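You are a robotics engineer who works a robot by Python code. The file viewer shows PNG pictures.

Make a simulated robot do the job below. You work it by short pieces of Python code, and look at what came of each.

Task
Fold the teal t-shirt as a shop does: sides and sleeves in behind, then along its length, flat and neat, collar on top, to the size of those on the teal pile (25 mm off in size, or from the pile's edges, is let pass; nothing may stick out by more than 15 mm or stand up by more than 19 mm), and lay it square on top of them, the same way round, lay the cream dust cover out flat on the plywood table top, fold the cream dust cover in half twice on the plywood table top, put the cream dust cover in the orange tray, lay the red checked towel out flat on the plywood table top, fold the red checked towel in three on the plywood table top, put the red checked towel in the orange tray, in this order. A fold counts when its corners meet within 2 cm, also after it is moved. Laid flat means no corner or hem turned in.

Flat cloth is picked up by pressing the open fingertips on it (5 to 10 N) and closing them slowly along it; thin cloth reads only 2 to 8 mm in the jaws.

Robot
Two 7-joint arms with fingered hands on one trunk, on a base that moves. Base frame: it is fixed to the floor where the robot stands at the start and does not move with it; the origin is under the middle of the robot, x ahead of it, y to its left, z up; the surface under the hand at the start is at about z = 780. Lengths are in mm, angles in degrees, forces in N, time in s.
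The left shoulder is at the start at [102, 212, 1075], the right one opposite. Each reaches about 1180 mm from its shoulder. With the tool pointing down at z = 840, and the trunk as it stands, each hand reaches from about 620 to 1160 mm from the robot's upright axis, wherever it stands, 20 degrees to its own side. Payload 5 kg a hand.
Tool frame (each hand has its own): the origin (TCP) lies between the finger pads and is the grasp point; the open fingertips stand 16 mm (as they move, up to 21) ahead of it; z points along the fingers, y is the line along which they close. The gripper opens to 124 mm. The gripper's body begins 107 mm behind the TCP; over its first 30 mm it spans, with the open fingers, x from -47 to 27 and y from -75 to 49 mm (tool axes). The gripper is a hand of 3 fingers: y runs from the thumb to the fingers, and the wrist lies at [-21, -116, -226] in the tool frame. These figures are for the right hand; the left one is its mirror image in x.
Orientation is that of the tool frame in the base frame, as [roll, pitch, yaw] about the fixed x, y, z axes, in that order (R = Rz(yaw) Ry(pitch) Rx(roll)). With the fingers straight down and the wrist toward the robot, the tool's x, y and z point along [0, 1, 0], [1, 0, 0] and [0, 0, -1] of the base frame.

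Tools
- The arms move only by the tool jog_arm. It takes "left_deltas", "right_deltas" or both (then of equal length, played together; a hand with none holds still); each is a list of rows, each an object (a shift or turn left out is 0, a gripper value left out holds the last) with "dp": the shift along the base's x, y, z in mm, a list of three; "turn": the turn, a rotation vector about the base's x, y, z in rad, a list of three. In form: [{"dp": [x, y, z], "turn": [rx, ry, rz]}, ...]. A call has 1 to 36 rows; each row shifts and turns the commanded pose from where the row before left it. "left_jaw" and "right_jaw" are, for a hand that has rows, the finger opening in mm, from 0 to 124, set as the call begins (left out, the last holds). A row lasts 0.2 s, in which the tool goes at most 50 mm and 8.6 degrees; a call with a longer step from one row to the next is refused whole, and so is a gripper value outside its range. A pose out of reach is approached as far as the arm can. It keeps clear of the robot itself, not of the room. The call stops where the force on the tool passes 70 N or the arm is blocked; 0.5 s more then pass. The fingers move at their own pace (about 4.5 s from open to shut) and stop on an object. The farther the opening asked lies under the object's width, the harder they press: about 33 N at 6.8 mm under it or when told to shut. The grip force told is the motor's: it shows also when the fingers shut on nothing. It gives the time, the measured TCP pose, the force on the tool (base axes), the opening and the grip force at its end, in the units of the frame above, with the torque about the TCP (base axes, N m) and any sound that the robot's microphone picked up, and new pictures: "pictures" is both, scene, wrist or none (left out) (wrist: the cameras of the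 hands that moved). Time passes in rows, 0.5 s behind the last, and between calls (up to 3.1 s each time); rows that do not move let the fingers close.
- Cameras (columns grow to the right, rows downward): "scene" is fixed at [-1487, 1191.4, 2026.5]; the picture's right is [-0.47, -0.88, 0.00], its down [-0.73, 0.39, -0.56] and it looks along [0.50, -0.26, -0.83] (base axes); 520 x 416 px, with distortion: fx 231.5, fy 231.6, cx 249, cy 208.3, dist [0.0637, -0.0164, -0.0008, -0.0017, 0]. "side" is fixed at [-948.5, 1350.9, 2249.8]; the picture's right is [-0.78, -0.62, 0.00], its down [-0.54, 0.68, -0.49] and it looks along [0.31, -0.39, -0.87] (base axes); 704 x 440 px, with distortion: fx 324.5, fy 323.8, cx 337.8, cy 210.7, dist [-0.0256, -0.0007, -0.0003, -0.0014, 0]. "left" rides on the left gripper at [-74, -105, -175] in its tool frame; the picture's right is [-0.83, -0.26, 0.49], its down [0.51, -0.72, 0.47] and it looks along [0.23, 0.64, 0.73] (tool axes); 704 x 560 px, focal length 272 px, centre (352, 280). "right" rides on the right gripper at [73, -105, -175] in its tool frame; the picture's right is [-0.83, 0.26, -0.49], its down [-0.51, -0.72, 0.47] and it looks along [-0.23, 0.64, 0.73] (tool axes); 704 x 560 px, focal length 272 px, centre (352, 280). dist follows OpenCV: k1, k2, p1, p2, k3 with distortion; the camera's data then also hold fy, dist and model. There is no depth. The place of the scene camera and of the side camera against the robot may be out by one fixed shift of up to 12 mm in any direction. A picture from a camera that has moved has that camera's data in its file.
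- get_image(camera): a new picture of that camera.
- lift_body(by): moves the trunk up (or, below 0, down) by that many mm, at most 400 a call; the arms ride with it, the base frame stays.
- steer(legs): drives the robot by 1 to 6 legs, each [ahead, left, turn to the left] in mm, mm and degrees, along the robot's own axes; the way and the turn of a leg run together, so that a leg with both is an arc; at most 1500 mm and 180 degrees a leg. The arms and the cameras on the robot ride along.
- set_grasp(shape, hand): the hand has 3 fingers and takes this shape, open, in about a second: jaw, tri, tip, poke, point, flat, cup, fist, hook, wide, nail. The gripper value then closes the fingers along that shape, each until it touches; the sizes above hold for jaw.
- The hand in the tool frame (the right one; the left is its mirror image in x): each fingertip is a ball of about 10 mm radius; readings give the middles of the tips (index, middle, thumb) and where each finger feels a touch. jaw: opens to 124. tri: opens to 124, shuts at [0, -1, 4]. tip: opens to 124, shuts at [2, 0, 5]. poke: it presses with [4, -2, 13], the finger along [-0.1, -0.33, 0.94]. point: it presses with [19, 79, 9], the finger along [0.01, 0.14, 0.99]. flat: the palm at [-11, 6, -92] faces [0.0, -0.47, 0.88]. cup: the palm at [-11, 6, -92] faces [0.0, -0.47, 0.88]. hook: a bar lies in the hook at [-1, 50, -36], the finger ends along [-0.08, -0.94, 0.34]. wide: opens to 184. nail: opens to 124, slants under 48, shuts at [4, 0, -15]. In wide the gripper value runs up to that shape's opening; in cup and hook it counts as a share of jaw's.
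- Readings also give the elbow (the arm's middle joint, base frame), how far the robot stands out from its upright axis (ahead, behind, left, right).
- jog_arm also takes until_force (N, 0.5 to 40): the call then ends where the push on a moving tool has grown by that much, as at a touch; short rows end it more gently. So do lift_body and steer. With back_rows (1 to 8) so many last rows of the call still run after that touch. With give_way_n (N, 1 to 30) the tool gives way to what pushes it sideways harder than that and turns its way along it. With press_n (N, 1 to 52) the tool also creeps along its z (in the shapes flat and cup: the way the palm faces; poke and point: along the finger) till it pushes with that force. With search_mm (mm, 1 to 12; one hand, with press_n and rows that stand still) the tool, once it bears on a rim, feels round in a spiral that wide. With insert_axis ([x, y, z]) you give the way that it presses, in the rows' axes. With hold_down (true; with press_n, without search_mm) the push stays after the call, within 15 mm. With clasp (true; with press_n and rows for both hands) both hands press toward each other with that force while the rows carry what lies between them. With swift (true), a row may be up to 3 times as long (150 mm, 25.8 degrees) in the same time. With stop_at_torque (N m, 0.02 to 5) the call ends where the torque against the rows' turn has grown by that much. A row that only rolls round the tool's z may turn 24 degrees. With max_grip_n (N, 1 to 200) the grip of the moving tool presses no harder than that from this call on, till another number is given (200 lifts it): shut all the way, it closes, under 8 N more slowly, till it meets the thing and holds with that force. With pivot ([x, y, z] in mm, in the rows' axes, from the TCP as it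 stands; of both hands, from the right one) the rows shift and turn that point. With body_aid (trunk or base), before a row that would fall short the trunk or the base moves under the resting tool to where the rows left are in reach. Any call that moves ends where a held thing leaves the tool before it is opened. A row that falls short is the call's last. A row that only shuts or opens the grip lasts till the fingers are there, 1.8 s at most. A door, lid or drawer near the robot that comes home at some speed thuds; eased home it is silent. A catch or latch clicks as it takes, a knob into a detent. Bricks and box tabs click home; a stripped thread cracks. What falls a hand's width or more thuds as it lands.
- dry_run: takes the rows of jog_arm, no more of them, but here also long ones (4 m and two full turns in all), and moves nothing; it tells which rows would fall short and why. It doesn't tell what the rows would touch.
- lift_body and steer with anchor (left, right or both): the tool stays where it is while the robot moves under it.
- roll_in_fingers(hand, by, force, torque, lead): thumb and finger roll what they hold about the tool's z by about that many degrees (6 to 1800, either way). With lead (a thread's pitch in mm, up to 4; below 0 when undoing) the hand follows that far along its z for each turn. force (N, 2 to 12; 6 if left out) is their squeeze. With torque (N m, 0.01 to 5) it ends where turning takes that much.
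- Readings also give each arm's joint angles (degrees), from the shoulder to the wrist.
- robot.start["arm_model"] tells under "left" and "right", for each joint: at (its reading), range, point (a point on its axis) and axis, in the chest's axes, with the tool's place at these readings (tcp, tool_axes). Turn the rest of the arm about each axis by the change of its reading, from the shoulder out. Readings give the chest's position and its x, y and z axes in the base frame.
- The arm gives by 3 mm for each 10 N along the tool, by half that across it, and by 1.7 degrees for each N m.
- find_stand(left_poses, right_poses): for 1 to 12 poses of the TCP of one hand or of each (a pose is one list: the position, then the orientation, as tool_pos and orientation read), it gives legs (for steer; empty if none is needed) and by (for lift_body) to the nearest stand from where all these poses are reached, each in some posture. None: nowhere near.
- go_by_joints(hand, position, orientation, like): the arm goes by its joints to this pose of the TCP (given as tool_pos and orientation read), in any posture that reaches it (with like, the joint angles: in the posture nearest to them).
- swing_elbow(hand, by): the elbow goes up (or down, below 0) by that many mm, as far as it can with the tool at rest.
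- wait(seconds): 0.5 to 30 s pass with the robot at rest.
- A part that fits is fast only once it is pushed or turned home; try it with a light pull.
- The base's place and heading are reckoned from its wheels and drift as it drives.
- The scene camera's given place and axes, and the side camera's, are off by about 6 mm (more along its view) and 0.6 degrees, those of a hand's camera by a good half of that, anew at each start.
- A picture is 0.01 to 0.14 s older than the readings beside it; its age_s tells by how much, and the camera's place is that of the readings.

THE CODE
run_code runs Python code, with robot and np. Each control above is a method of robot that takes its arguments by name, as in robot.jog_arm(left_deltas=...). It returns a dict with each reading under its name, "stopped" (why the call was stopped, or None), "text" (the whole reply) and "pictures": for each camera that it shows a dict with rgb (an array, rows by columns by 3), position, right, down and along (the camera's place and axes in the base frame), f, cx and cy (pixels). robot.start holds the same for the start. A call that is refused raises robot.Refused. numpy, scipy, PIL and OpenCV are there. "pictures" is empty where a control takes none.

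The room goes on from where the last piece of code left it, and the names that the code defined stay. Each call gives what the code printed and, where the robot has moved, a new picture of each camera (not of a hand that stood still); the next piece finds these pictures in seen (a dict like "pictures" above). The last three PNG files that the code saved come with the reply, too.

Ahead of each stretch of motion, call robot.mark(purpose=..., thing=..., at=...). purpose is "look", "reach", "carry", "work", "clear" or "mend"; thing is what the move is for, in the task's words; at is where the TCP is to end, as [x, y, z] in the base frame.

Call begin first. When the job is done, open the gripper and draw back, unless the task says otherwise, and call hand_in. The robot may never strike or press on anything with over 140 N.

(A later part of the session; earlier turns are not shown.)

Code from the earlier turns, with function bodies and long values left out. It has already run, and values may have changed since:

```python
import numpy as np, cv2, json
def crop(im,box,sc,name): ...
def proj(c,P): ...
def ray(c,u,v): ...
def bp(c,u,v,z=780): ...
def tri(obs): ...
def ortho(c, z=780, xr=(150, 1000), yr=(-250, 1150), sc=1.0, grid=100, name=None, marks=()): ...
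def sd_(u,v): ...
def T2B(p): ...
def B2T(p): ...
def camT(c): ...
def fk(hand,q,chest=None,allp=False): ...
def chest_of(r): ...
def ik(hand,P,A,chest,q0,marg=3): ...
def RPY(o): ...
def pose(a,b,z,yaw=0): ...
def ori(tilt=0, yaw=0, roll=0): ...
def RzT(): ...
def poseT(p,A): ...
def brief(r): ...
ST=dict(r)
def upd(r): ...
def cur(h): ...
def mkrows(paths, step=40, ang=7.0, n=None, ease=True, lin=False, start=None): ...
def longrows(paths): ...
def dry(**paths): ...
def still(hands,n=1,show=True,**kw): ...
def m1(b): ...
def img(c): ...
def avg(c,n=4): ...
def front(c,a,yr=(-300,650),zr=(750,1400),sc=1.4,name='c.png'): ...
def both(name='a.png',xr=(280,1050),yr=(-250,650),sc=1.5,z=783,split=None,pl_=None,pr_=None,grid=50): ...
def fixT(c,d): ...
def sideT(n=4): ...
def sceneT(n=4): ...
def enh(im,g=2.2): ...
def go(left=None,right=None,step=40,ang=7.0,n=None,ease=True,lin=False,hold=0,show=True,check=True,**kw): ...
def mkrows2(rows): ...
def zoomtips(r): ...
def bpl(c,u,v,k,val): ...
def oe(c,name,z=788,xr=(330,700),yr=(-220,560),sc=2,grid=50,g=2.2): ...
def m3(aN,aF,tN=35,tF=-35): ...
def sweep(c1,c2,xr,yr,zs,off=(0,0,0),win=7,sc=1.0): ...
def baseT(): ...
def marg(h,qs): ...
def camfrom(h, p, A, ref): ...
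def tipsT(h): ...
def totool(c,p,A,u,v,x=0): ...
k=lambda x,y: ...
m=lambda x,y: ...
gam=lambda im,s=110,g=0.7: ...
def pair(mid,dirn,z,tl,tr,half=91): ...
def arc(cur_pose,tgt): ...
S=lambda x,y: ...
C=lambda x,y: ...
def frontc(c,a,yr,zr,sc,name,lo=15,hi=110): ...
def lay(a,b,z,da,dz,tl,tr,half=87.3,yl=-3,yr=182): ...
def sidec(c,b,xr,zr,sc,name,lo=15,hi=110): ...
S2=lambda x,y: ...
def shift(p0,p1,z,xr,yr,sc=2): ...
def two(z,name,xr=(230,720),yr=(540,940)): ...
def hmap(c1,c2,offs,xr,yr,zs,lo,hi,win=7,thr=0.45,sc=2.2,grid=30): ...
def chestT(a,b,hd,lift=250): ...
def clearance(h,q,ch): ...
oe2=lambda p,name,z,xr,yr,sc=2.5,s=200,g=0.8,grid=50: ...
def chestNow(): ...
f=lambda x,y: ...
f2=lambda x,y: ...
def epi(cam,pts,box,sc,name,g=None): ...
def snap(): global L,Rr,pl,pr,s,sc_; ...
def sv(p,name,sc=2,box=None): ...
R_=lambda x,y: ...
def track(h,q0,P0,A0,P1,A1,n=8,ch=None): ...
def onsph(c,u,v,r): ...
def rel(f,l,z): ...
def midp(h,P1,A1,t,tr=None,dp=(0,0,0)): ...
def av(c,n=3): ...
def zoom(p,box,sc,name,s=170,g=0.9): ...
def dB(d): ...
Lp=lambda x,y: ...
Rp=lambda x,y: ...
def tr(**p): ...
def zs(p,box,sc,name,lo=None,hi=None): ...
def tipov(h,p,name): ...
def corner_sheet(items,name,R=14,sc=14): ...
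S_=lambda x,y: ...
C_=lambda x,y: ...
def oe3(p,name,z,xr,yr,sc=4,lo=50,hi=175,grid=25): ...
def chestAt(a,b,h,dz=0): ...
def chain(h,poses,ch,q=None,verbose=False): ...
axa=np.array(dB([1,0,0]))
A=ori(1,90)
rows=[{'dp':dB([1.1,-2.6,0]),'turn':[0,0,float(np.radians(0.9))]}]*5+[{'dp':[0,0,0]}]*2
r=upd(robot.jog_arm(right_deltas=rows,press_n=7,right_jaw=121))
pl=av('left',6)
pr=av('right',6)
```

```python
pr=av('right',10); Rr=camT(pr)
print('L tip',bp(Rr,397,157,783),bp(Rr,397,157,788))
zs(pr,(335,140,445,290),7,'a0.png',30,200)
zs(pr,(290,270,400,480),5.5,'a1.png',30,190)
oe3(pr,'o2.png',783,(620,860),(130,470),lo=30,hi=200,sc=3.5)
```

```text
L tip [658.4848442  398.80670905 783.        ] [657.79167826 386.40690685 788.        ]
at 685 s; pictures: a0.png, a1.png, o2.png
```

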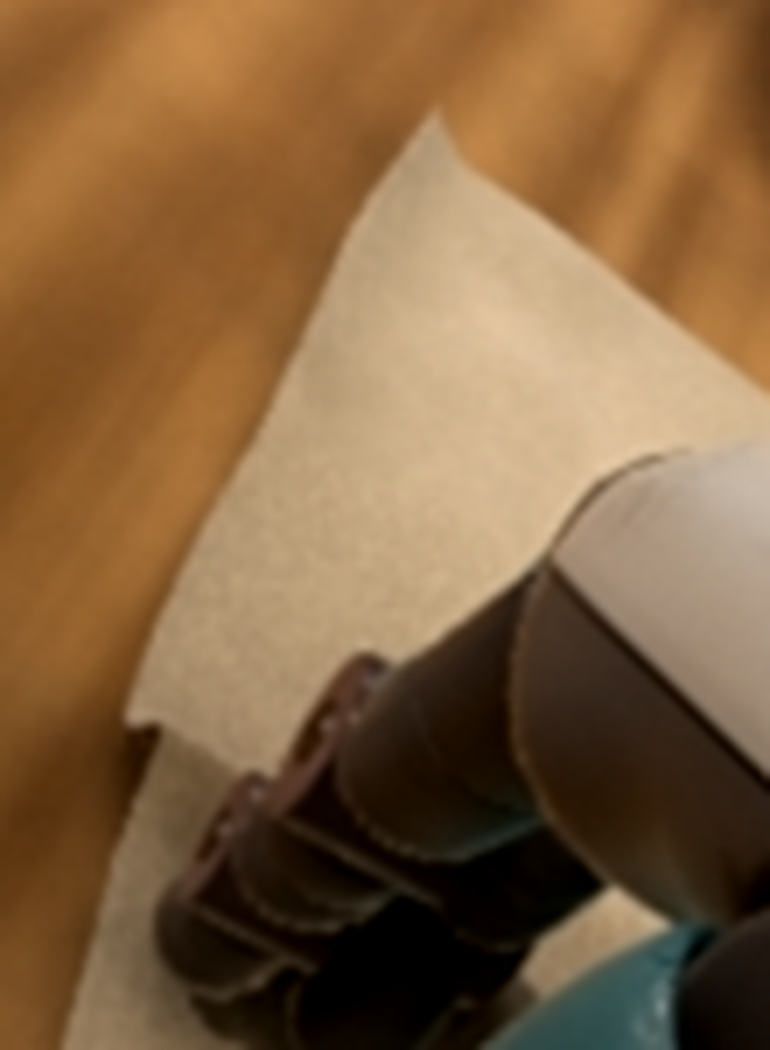

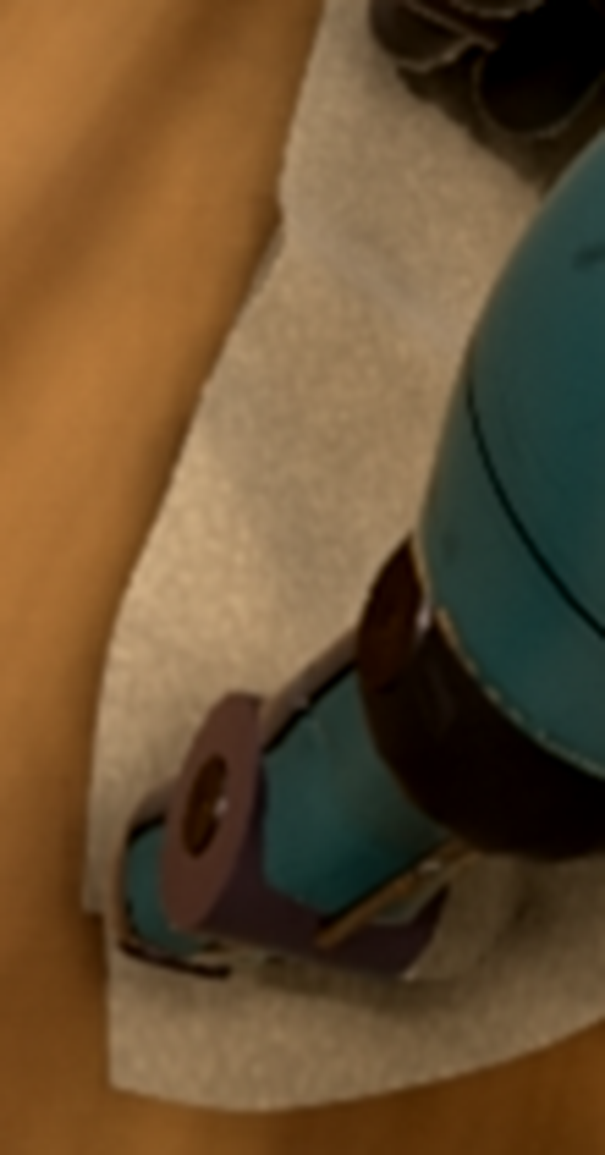

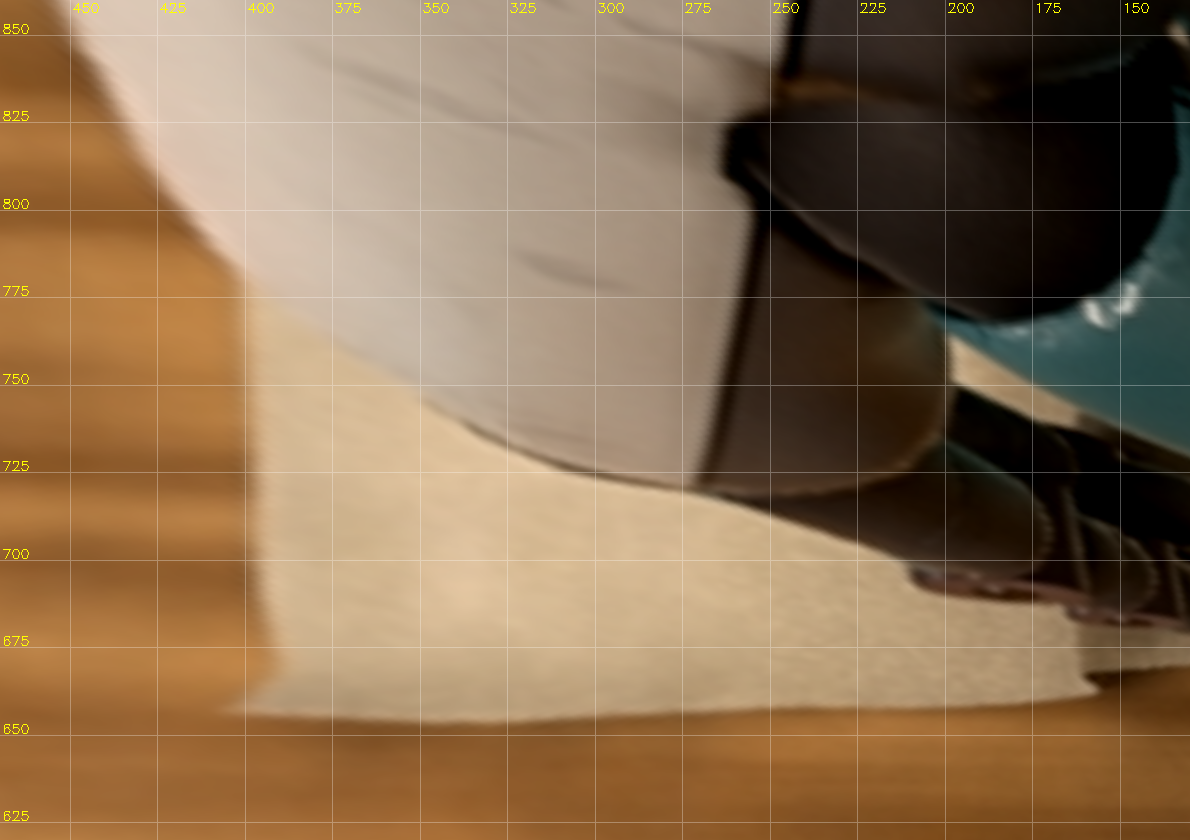

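```python
Pn,An=cur('right'); Cn=camT(pr)
loc={k:An.T@(np.array(Cn[k])-(Pn if k=='position' else 0)) for k in('position','right','down','along')}
def camAt(P,o):
    A=RzT().T@RPY(o); c=dict(Cn)
    for k in loc: c[k]=A@loc[k]+(np.array(P) if k=='position' else 0)
    return c
H=[(640,(418,155),[676.8,41.7,798.2],[179.4,0,-173.5]),(646,(388,177),[678.1,55.2,843.7],[179.6,-0.4,-174.0]),(648,(382,170.5),[692.2,30.3,838.2],[177.4,0.3,-173.7]),
(653,(389,172.5),[683.3,22.6,802.8],[172.1,0.1,-173.6]),(655,(404,152),[683.8,24.5,799.5],[178.5,0,-173.4]),(660,(389,166),[687.6,39.4,838.2],[179.7,-0.3,-173.9]),
(661,(390,163),[690.2,43.7,817.6],[178.1,0.2,-173.9]),(667,(389,152),[695.8,32.6,799],[177.3,-0.1,-173.7]),(668,(393,143),[695.5,33.2,798.6],[179.6,-0.3,-173.7]),
(671,(382.8,162),[693.7,66.6,815.6],[178.9,0.2,-173.7])]
for t,(u,v),P,o in H: print(t,np.round(bp(camAt(P,o),u,v,788)))
print('now',np.round(bp(Cn,397.3,155,788)))
```

```text
640 [697. 430. 788.]
646 [677. 402. 788.]
648 [678. 402. 788.]
653 [682. 409. 788.]
655 [680. 404. 788.]
660 [679. 409. 788.]
661 [679. 402. 788.]
667 [671. 392. 788.]
668 [667. 394. 788.]
671 [667. 396. 788.]
now [657. 393. 788.]
at 685 s; pictures: none, as the robot has not moved
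```

```python
robot.mark(purpose='mend',thing='cream dust cover',at=[float(x) for x in T2B(np.array([694,112,798.]))])
A=ori(1,94)
go(right=[((697,54,815),A),((696,85,828),A),((694,112,818),A)],step=14,right_jaw=98)
pl=av('left',6); pr=av('right',6); L=camT(pl); Rr=camT(pr)
print(tipsT('right'))
oe3(pr,'o2.png',784,(620,860),(-60,240),lo=30,hi=190)
oe3(pl,'o1.png',784,(620,860),(-60,240),lo=20,hi=170)
zs(pr,(290,270,410,400),8,'a1.png',30,190)
```

```text
stopped: None | t 687.4
left T [801.8  47.2 803.8] ori [179.9, 0.1, 6.6] F [0.5, 0.3, 0.1] open 0.0 grip 33.1 q [99.3, 19.1, -91.0, 69.5, 105.9, -51.6, -50.5] elb [ 528.  480. 1123.]
right T [693.3 111.8 816. ] ori [179.2, -0.5, -169.5] F [0.5, -0.1, 0.4] open 97.5 grip 0.0 q [100.5, 39.7, -94.7, 94.4, 106.7, -49.3, -51.5] elb [ 462. -344. 1149.]
[[680.2 169.3 811.5]
 [704.7 170.3 811.4]
 [697.9  52.9 810.8]]
at 687 s; pictures: scene, right, side, o2.png, o1.png, a1.png
```

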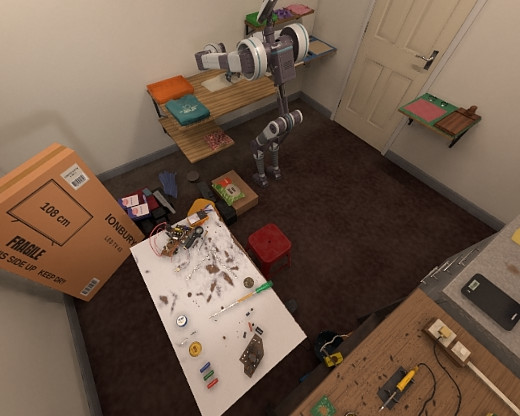

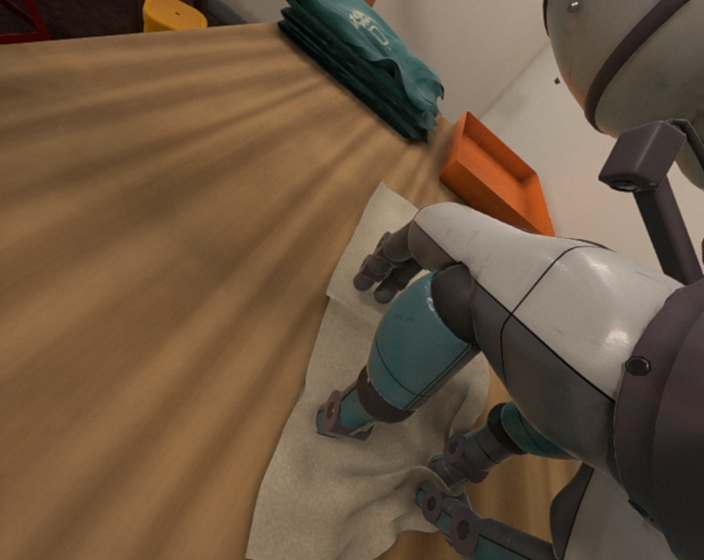

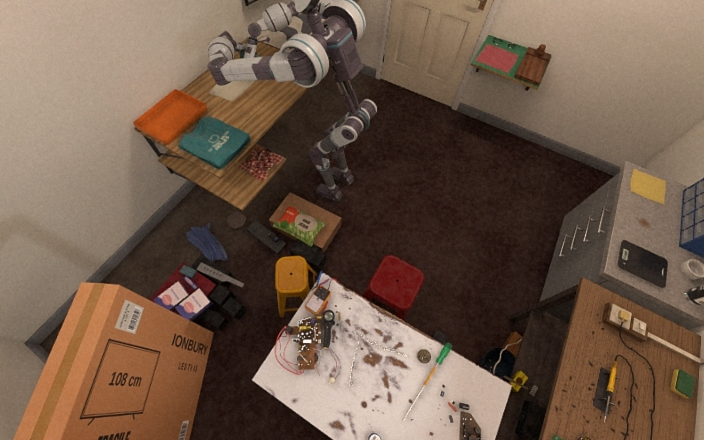

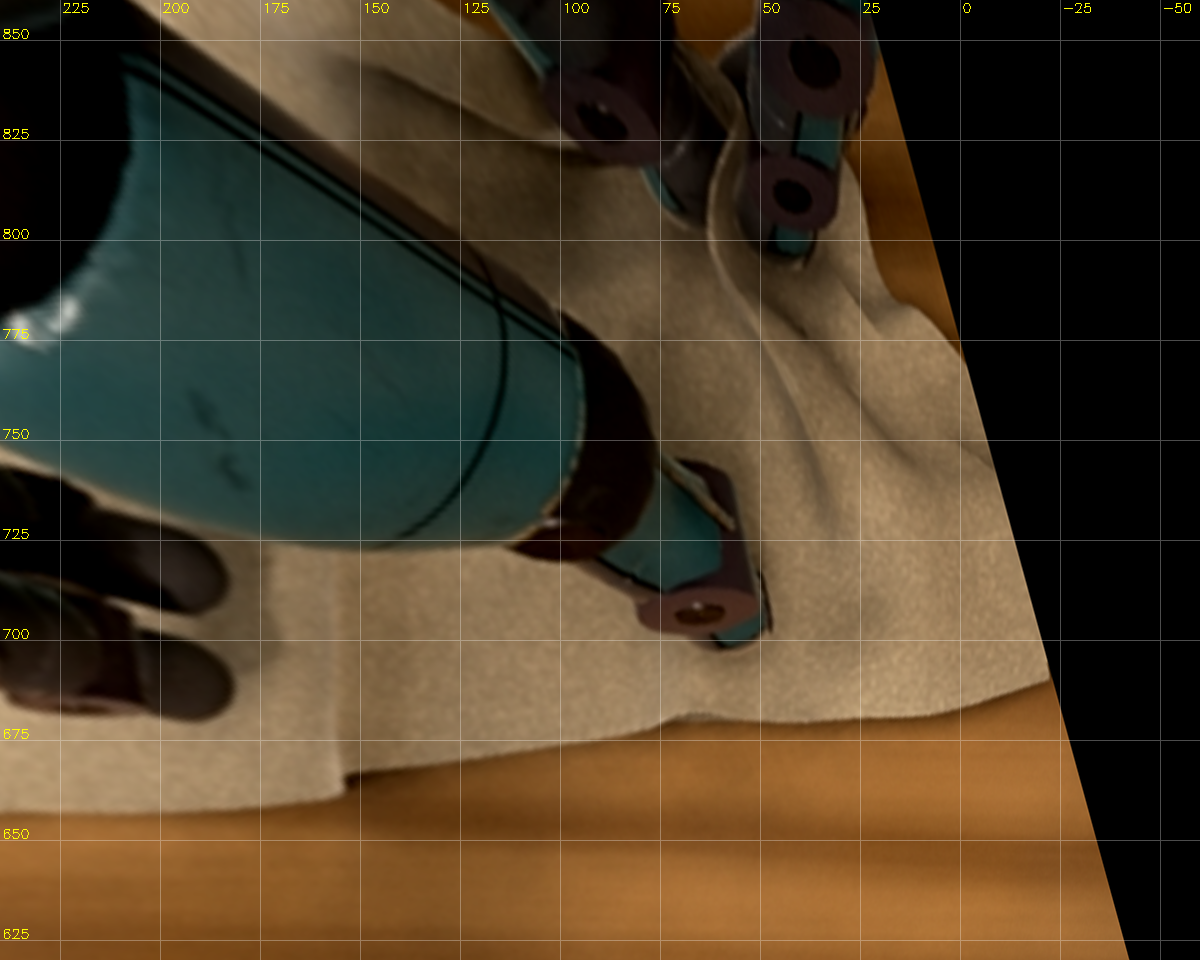

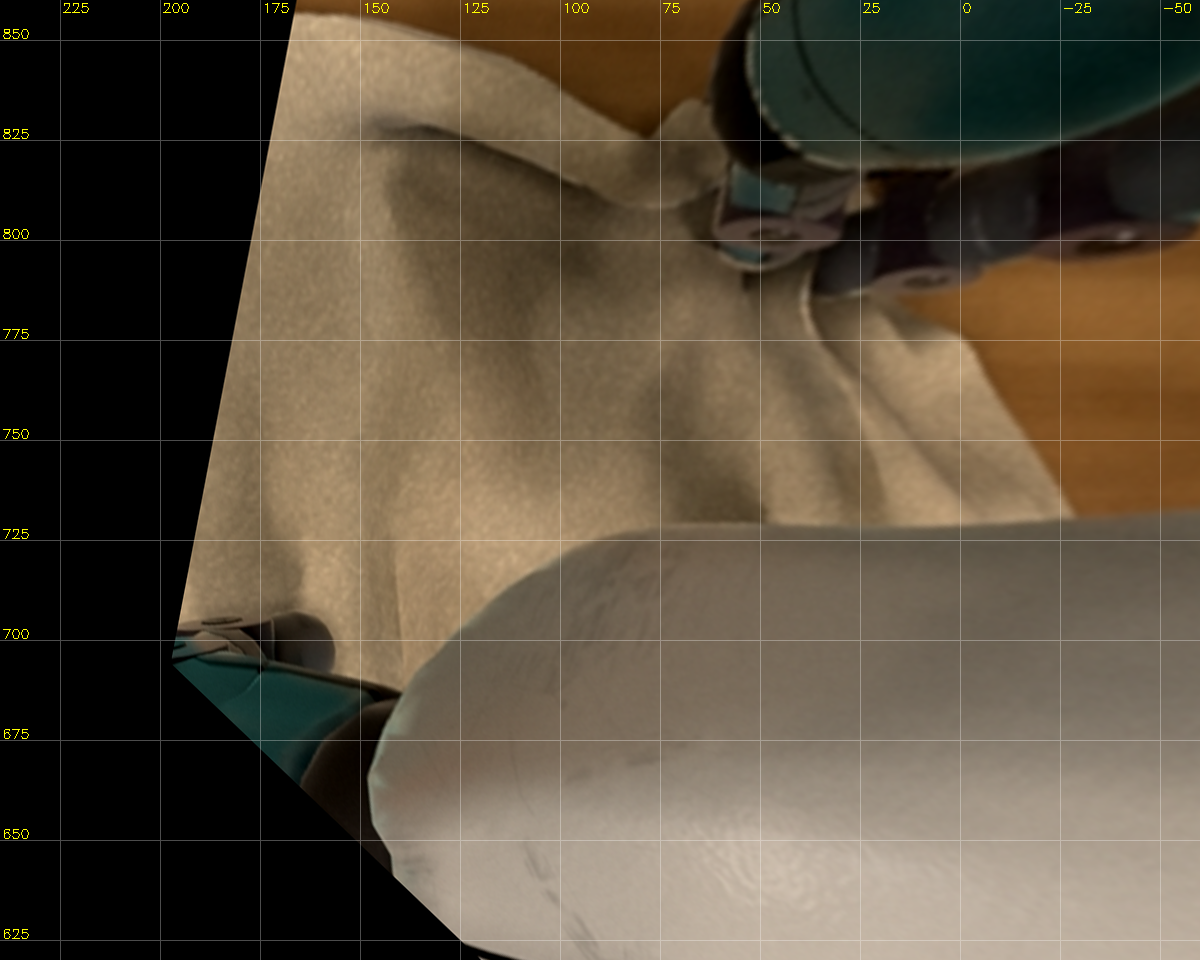

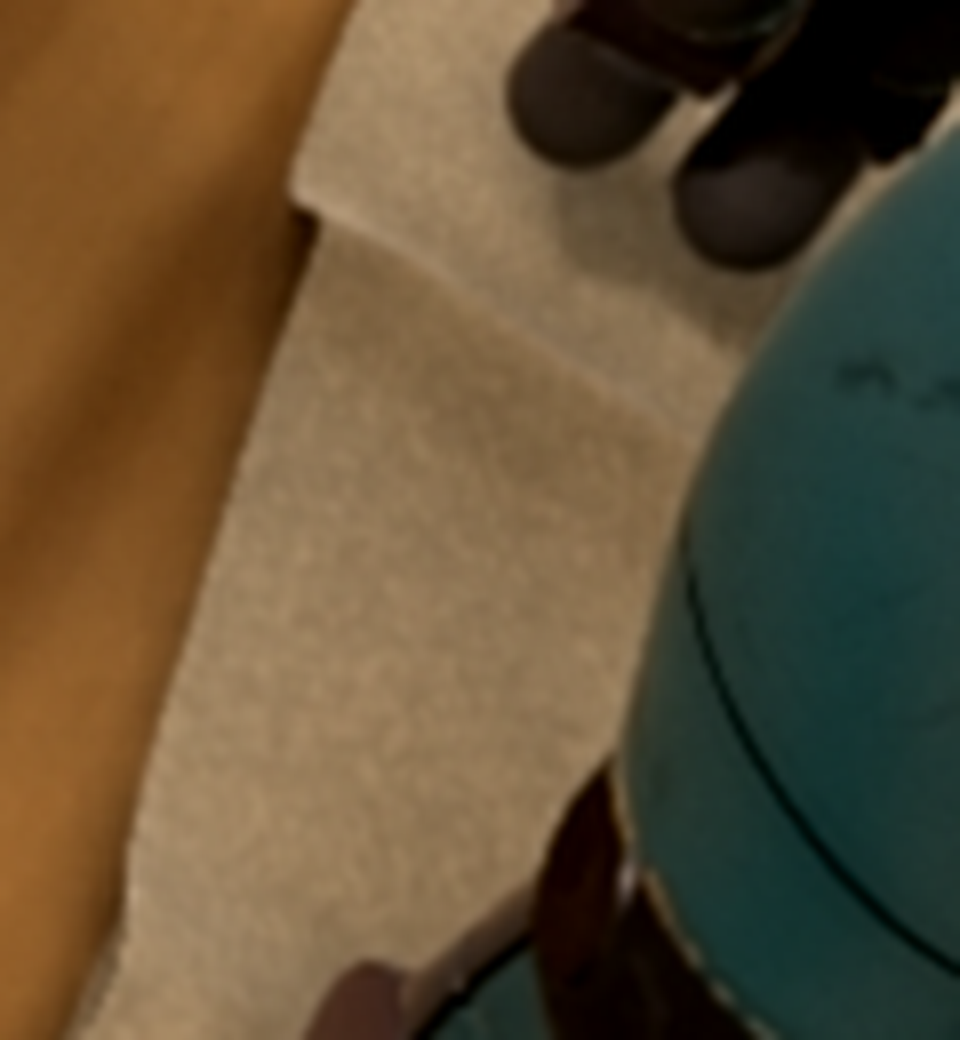

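```python
A=ori(1,94)
go(right=[((693,112,802),A)],step=8,hold=2)
print(tipsT('right'))
r=still(['right'],5,press_n=5,right_jaw=98); print(tipsT('right'),r['right_wrist_torque'])
pr=av('right',3); oe3(pr,'o1.png',784,(620,860),(-60,240),lo=30,hi=190)
```

```text
stopped: None | t 688.3
left T [801.8  47.3 803.8] ori [179.9, 0.1, 6.6] F [0.4, 0.6, 0.3] open 0.0 grip 33.2 q [99.3, 19.1, -91.0, 69.5, 105.9, -51.6, -50.5] elb [ 528.  480. 1123.]
right T [693.7 111.5 802.6] ori [179.1, 0.3, -170.0] F [0.6, 0.0, 0.7] open 97.5 grip 0.0 q [99.4, 39.7, -94.7, 94.2, 105.4, -47.9, -51.5] elb [ 460. -344. 1142.]
[[681.2 169.1 798.1]
 [705.7 169.9 798.3]
 [698.   52.6 797.3]]
stopped: None | t 689.5
left T [801.5  47.2 803.8] ori [179.9, 0.1, 6.6] F [0.6, 0.5, 0.3] open 0.0 grip 32.9 q [99.3, 19.1, -91.0, 69.5, 105.9, -51.6, -50.5] elb [ 528.  480. 1123.]
right T [693.8 111.9 798. ] ori [179.1, 0.4, -170.0] F [0.4, -0.2, 4.7] open 97.2 grip 0.0 q [98.9, 39.6, -94.7, 93.8, 105.3, -47.7, -51.8] elb [ 459. -343. 1139.]
[[681.3 169.5 793.5]
 [705.8 170.3 793.7]
 [698.   53.  792.7]] [-0.07, 0.05, 0.07]
at 690 s; pictures: scene, right, side, o1.png
```

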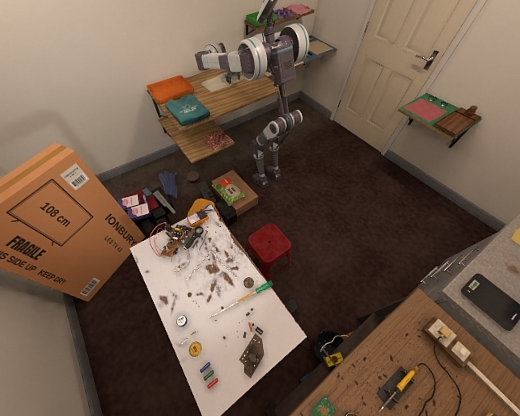

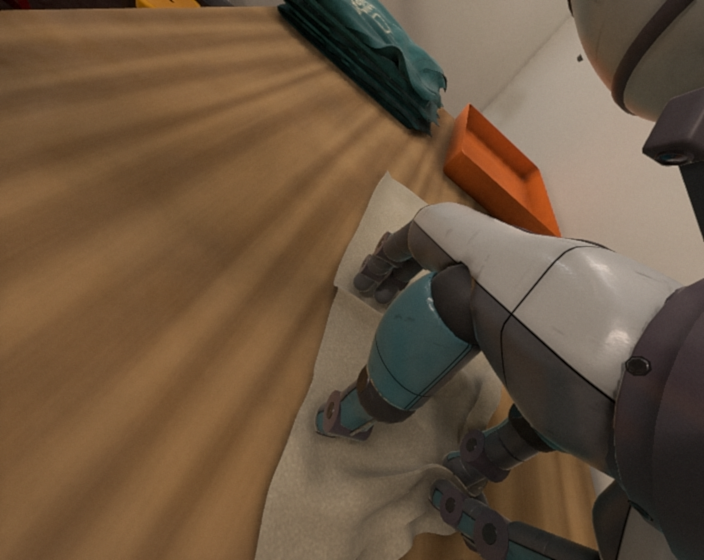

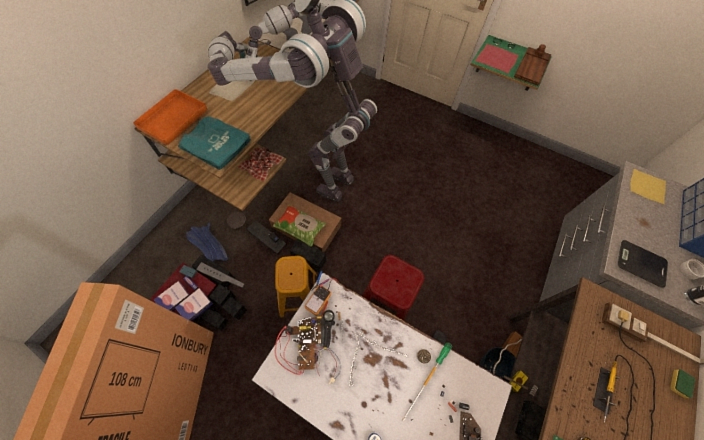

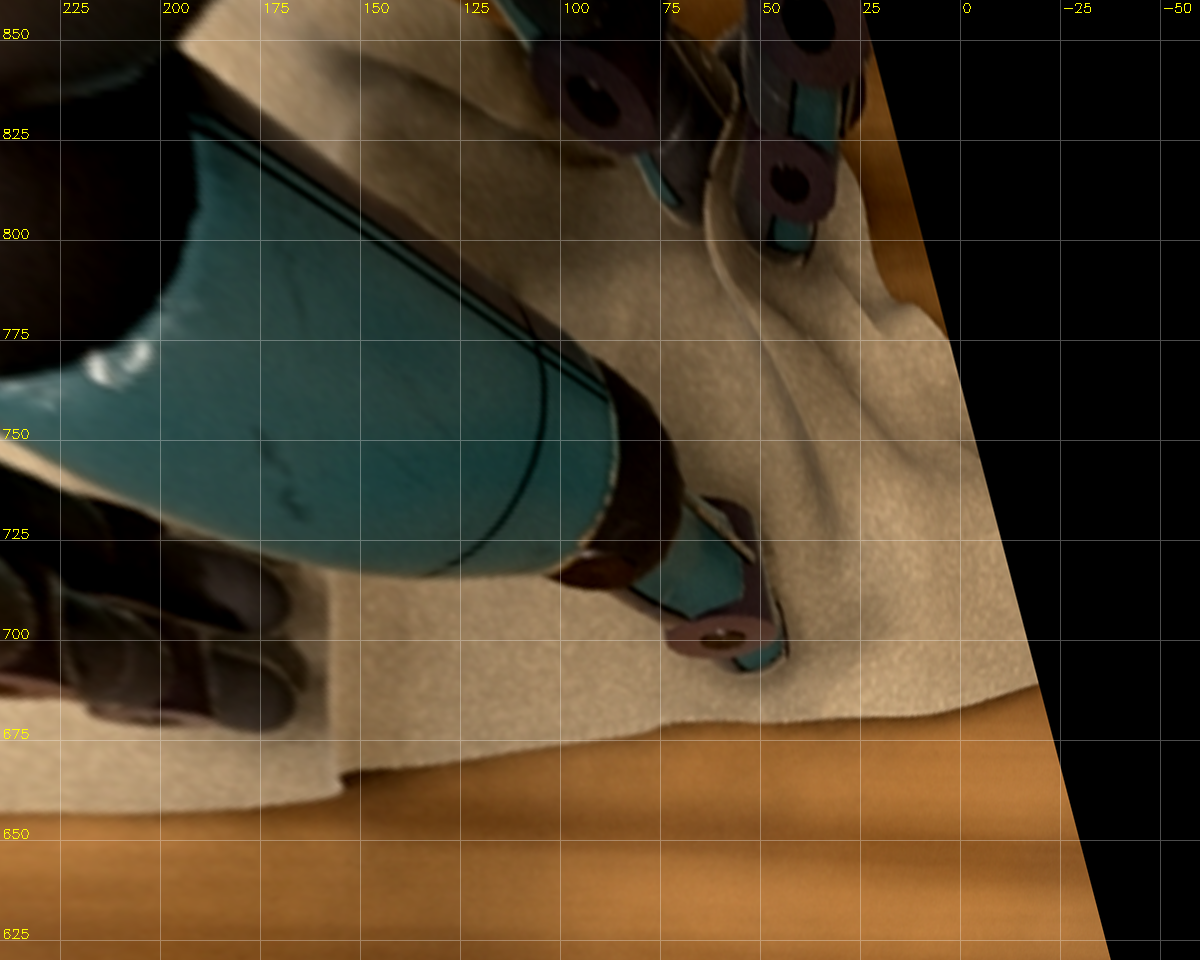

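```python
rows=[{'dp':dB([0.6,-d,0])} for d in (5,3,2.2,1.6)]+[{'dp':[0,0,0]}]*3
r=upd(robot.jog_arm(right_deltas=rows,press_n=5,right_jaw=120)); brief(r); print(tipsT('right'),r['right_wrist_torque'])
pl=av('left',4); pr=av('right',4); L=camT(pl); Rr=camT(pr)
oe3(pr,'o2.png',784,(620,860),(-60,240),lo=30,hi=190)
oe3(pl,'o1.png',784,(620,860),(-60,240),lo=20,hi=170)
```

```text
stopped: None | t 691.4
left T [801.5  47.3 803.9] ori [179.9, 0.1, 6.6] F [0.3, 0.3, 0.0] open 0.0 grip 33.2 q [99.3, 19.1, -91.0, 69.5, 105.9, -51.6, -50.5] elb [ 528.  480. 1123.]
right T [695.8 101.  797.3] ori [178.9, 0.4, -170.0] F [0.3, 0.1, 6.4] open 118.8 grip 0.0 q [98.4, 40.5, -94.1, 93.6, 105.9, -48.1, -53.2] elb [ 455. -349. 1138.]
[[682.3 169.1 794.5]
 [706.9 172.  794.4]
 [700.   31.1 792.8]] [0.04, 0.05, 0.05]
at 692 s; pictures: scene, right, side, o2.png, o1.png
```

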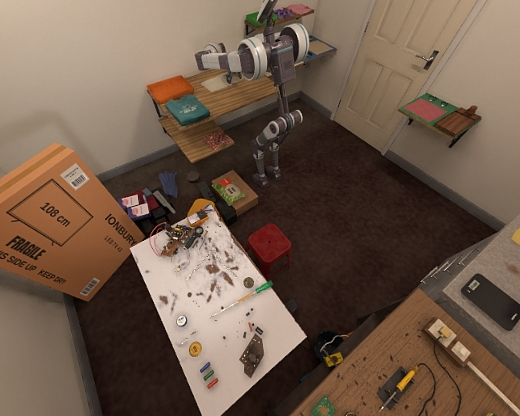

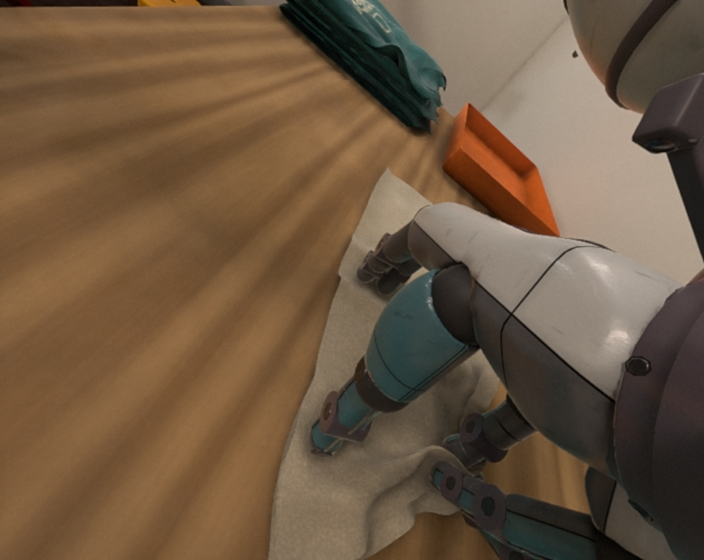

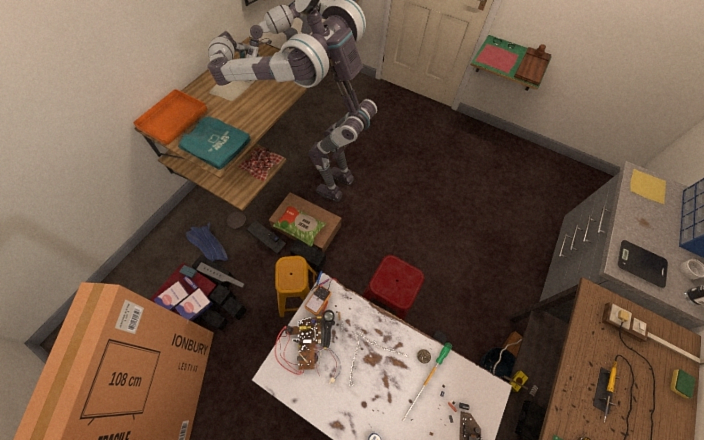

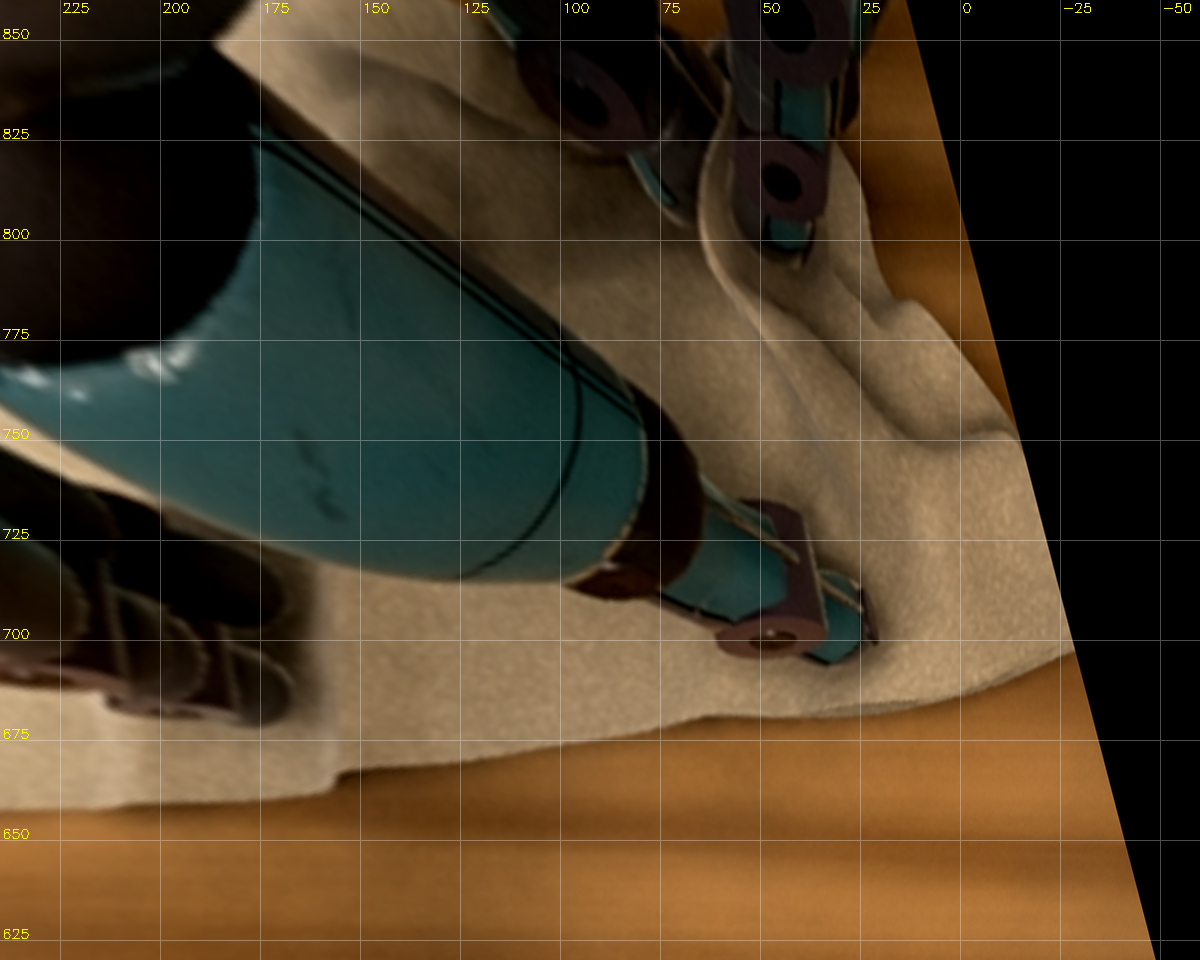

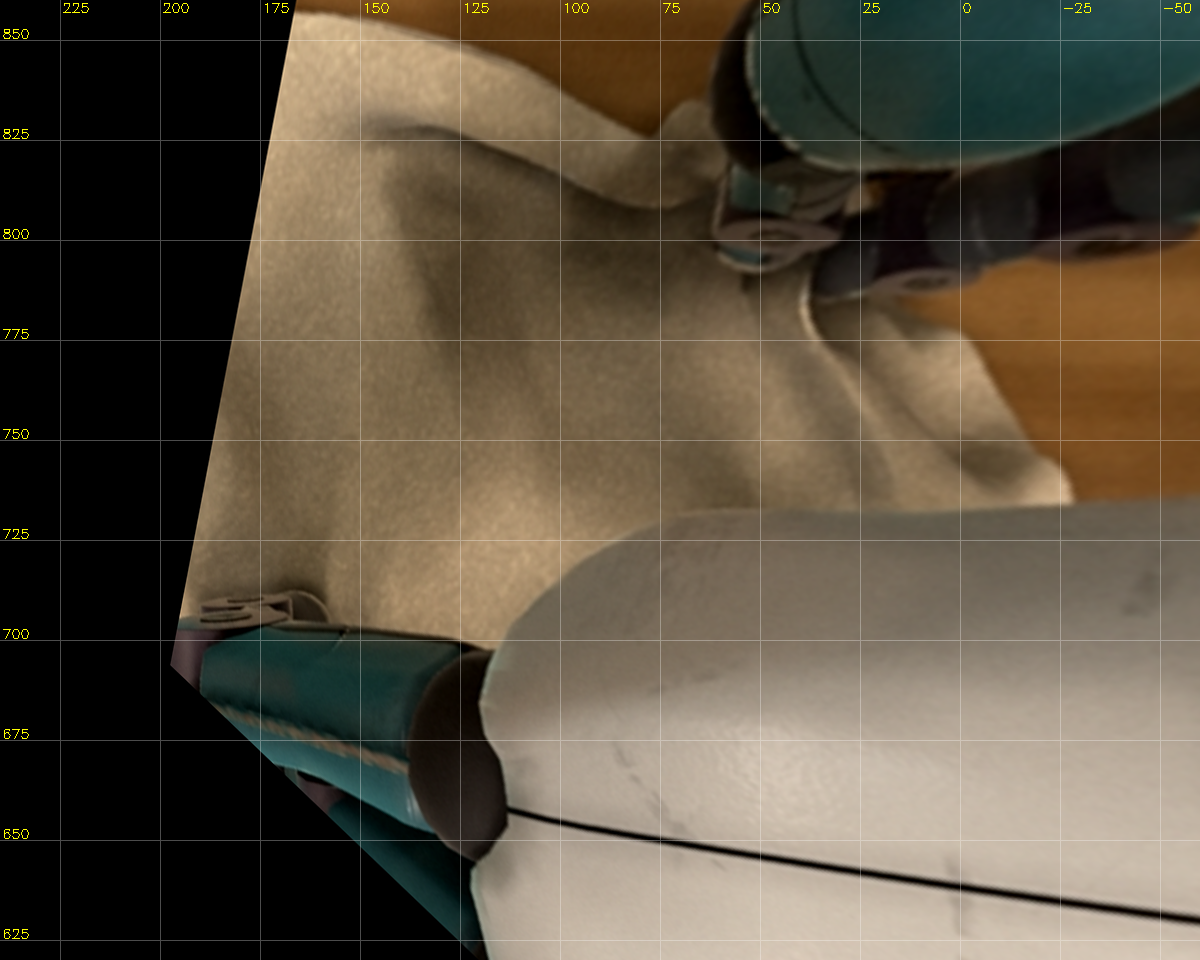

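```python
robot.mark(purpose='reach',thing='cream dust cover',at=[float(x) for x in T2B(np.array([712,15,798.]))])
A=ori(2.5,98)
go(right=[((696,101,808),ori(1,94)),((697,98,822),ori(1,94))],step=12,show=False)
go(right=[((708,14,824),A)],n=13,right_jaw=44)
pl=av('left',6); pr=av('right',6); L=camT(pl); Rr=camT(pr)
print(tipsT('right'))
oe3(pr,'o2.png',784,(620,860),(-70,230),lo=30,hi=190)
zs(pr,(280,320,440,460),7,'a1.png',30,190)
```

```text
stopped: None | t 695.6
left T [801.8  47.1 803.7] ori [179.9, 0.1, 6.6] F [0.7, 0.4, 0.5] open 0.0 grip 32.8 q [99.2, 19.0, -91.0, 69.4, 105.9, -51.5, -50.6] elb [ 528.  480. 1124.]
right T [708.   14.3 823.7] ori [177.4, -0.3, -165.8] F [0.5, 0.2, 0.6] open 43.8 grip 0.1 q [97.8, 46.7, -89.8, 90.8, 114.5, -57.0, -67.3] elb [ 423. -390. 1148.]
[[695.7  45.4 820.1]
 [718.9  47.3 820.1]
 [713.1 -19.  818.8]]
at 696 s; pictures: scene, right, side, o2.png, a1.png
```

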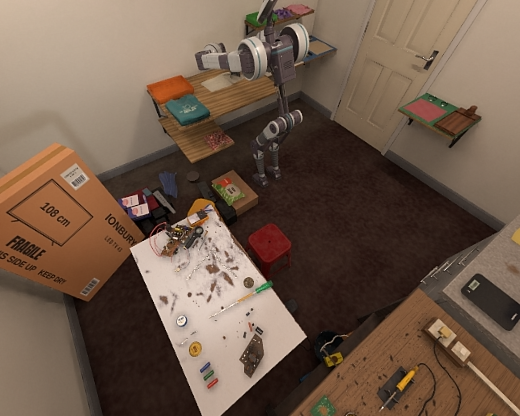

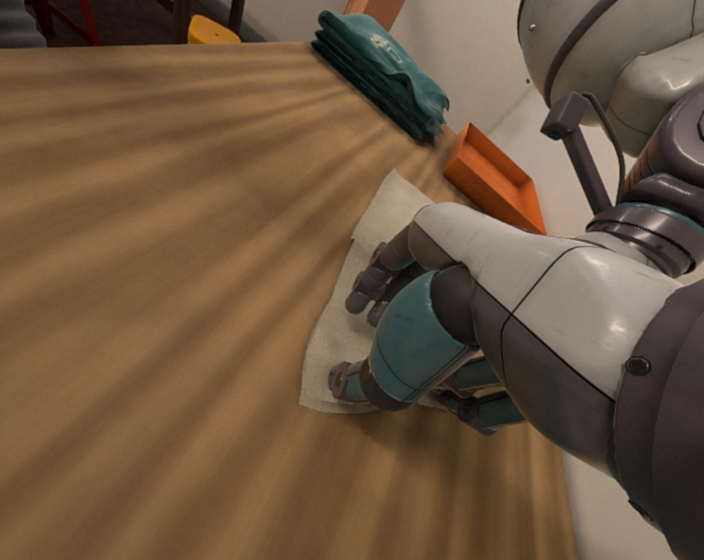

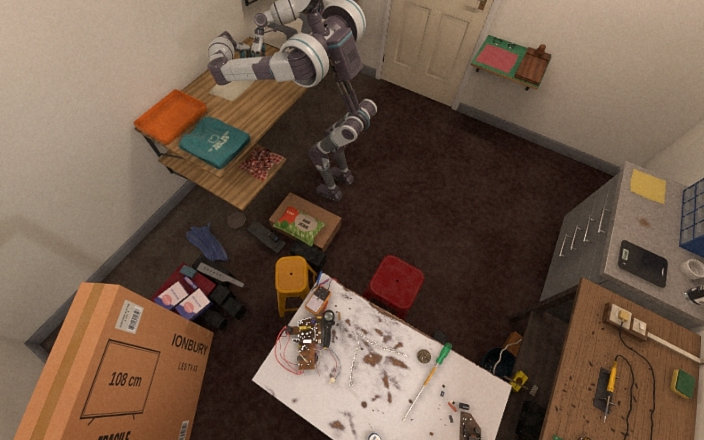

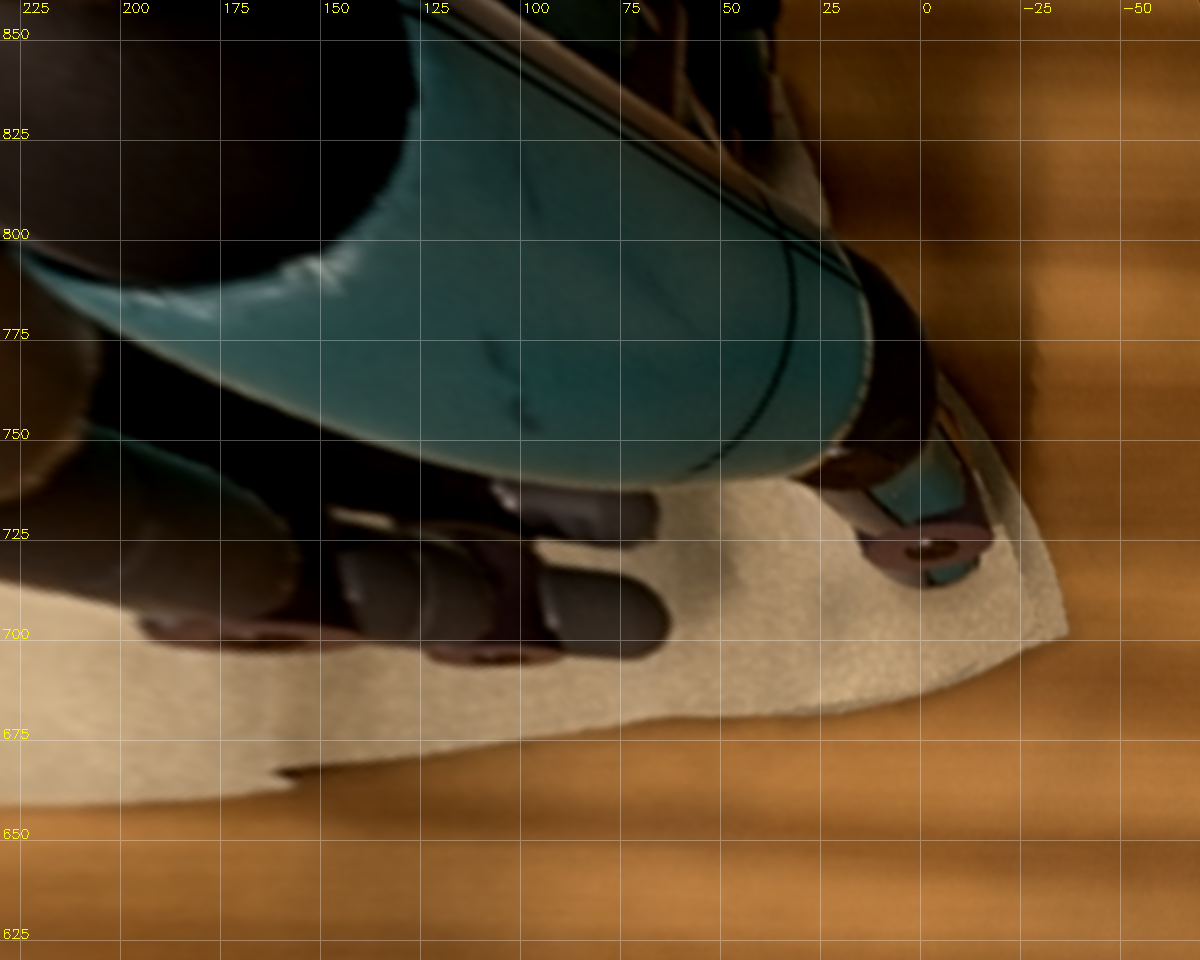

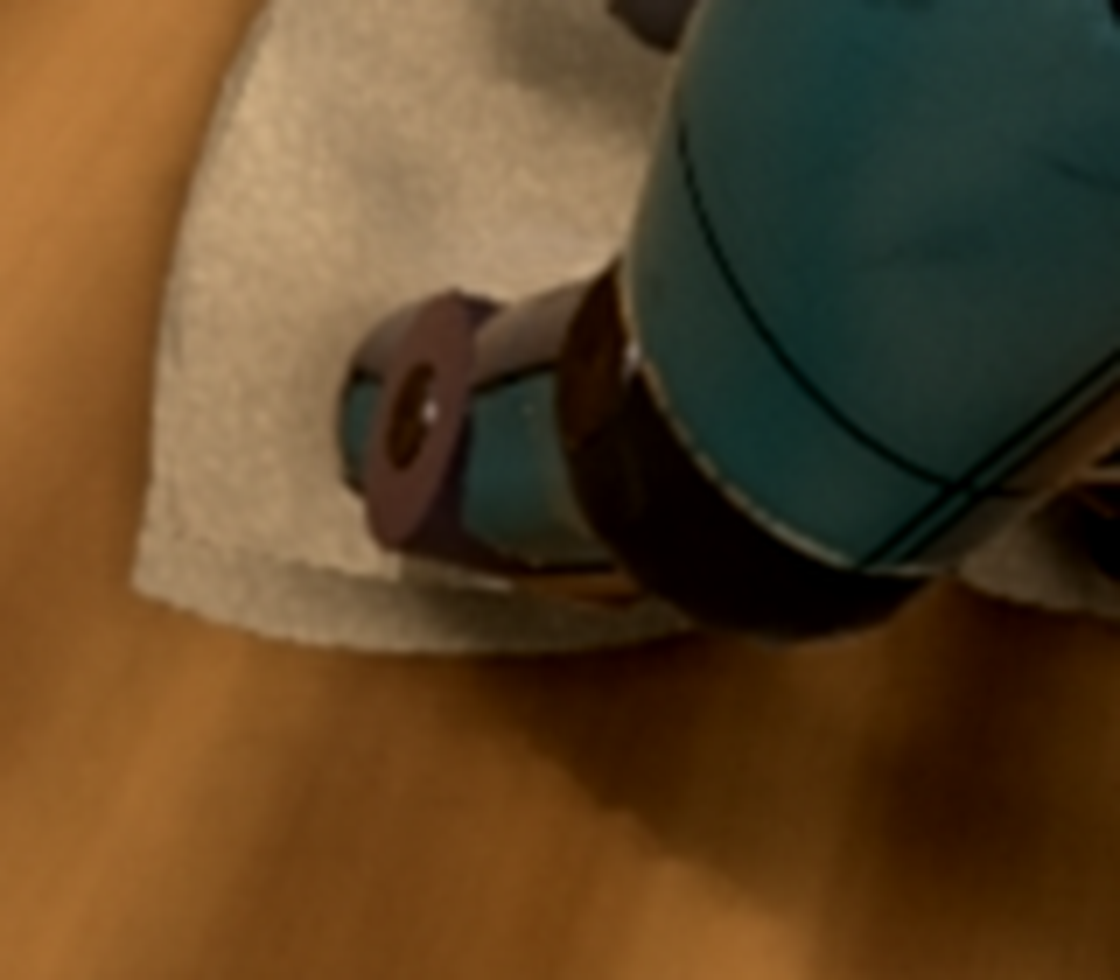

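```python
A=ori(2,100)
go(right=[((706,15,812),A),((705,15,802),A)],step=10,right_jaw=38,hold=1)
t0=ST['right_wrist_torque']
r=still(['right'],6,press_n=9,right_jaw=38); print(tipsT('right'),t0,r['right_wrist_torque'])
pr=av('right',4); zs(pr,(280,290,440,430),7,'a1.png',30,190)
```

```text
stopped: None | t 696.9
left T [801.8  47.3 803.8] ori [179.9, 0.1, 6.6] F [0.7, 0.2, 0.3] open 0.0 grip 32.3 q [99.2, 19.0, -91.0, 69.4, 105.9, -51.5, -50.6] elb [ 528.  480. 1124.]
right T [704.9  14.7 802.4] ori [177.9, 0.2, -163.9] F [0.4, 0.2, 0.5] open 36.6 grip 0.0 q [96.1, 46.0, -89.7, 89.9, 113.6, -57.0, -69.8] elb [ 423. -385. 1137.]
stopped: None | t 698.2
left T [801.2  47.2 803.9] ori [179.9, 0.1, 6.6] F [0.6, 0.5, 0.5] open 0.0 grip 33.2 q [99.1, 19.0, -91.0, 69.4, 105.9, -51.5, -50.6] elb [ 528.  480. 1124.]
right T [705.5  14.9 799.6] ori [178.3, 0.3, -164.0] F [0.1, -1.3, 8.4] open 37.5 grip 0.1 q [96.0, 45.8, -89.8, 89.7, 113.1, -56.9, -69.5] elb [ 423. -384. 1135.]
[[692.6  40.8 795.8]
 [715.3  46.1 795.6]
 [710.7 -15.  794.3]] [-0.08, 0.04, 0.05] [-0.31, 0.0, 0.02]
at 698 s; pictures: scene, right, side, a1.png
```

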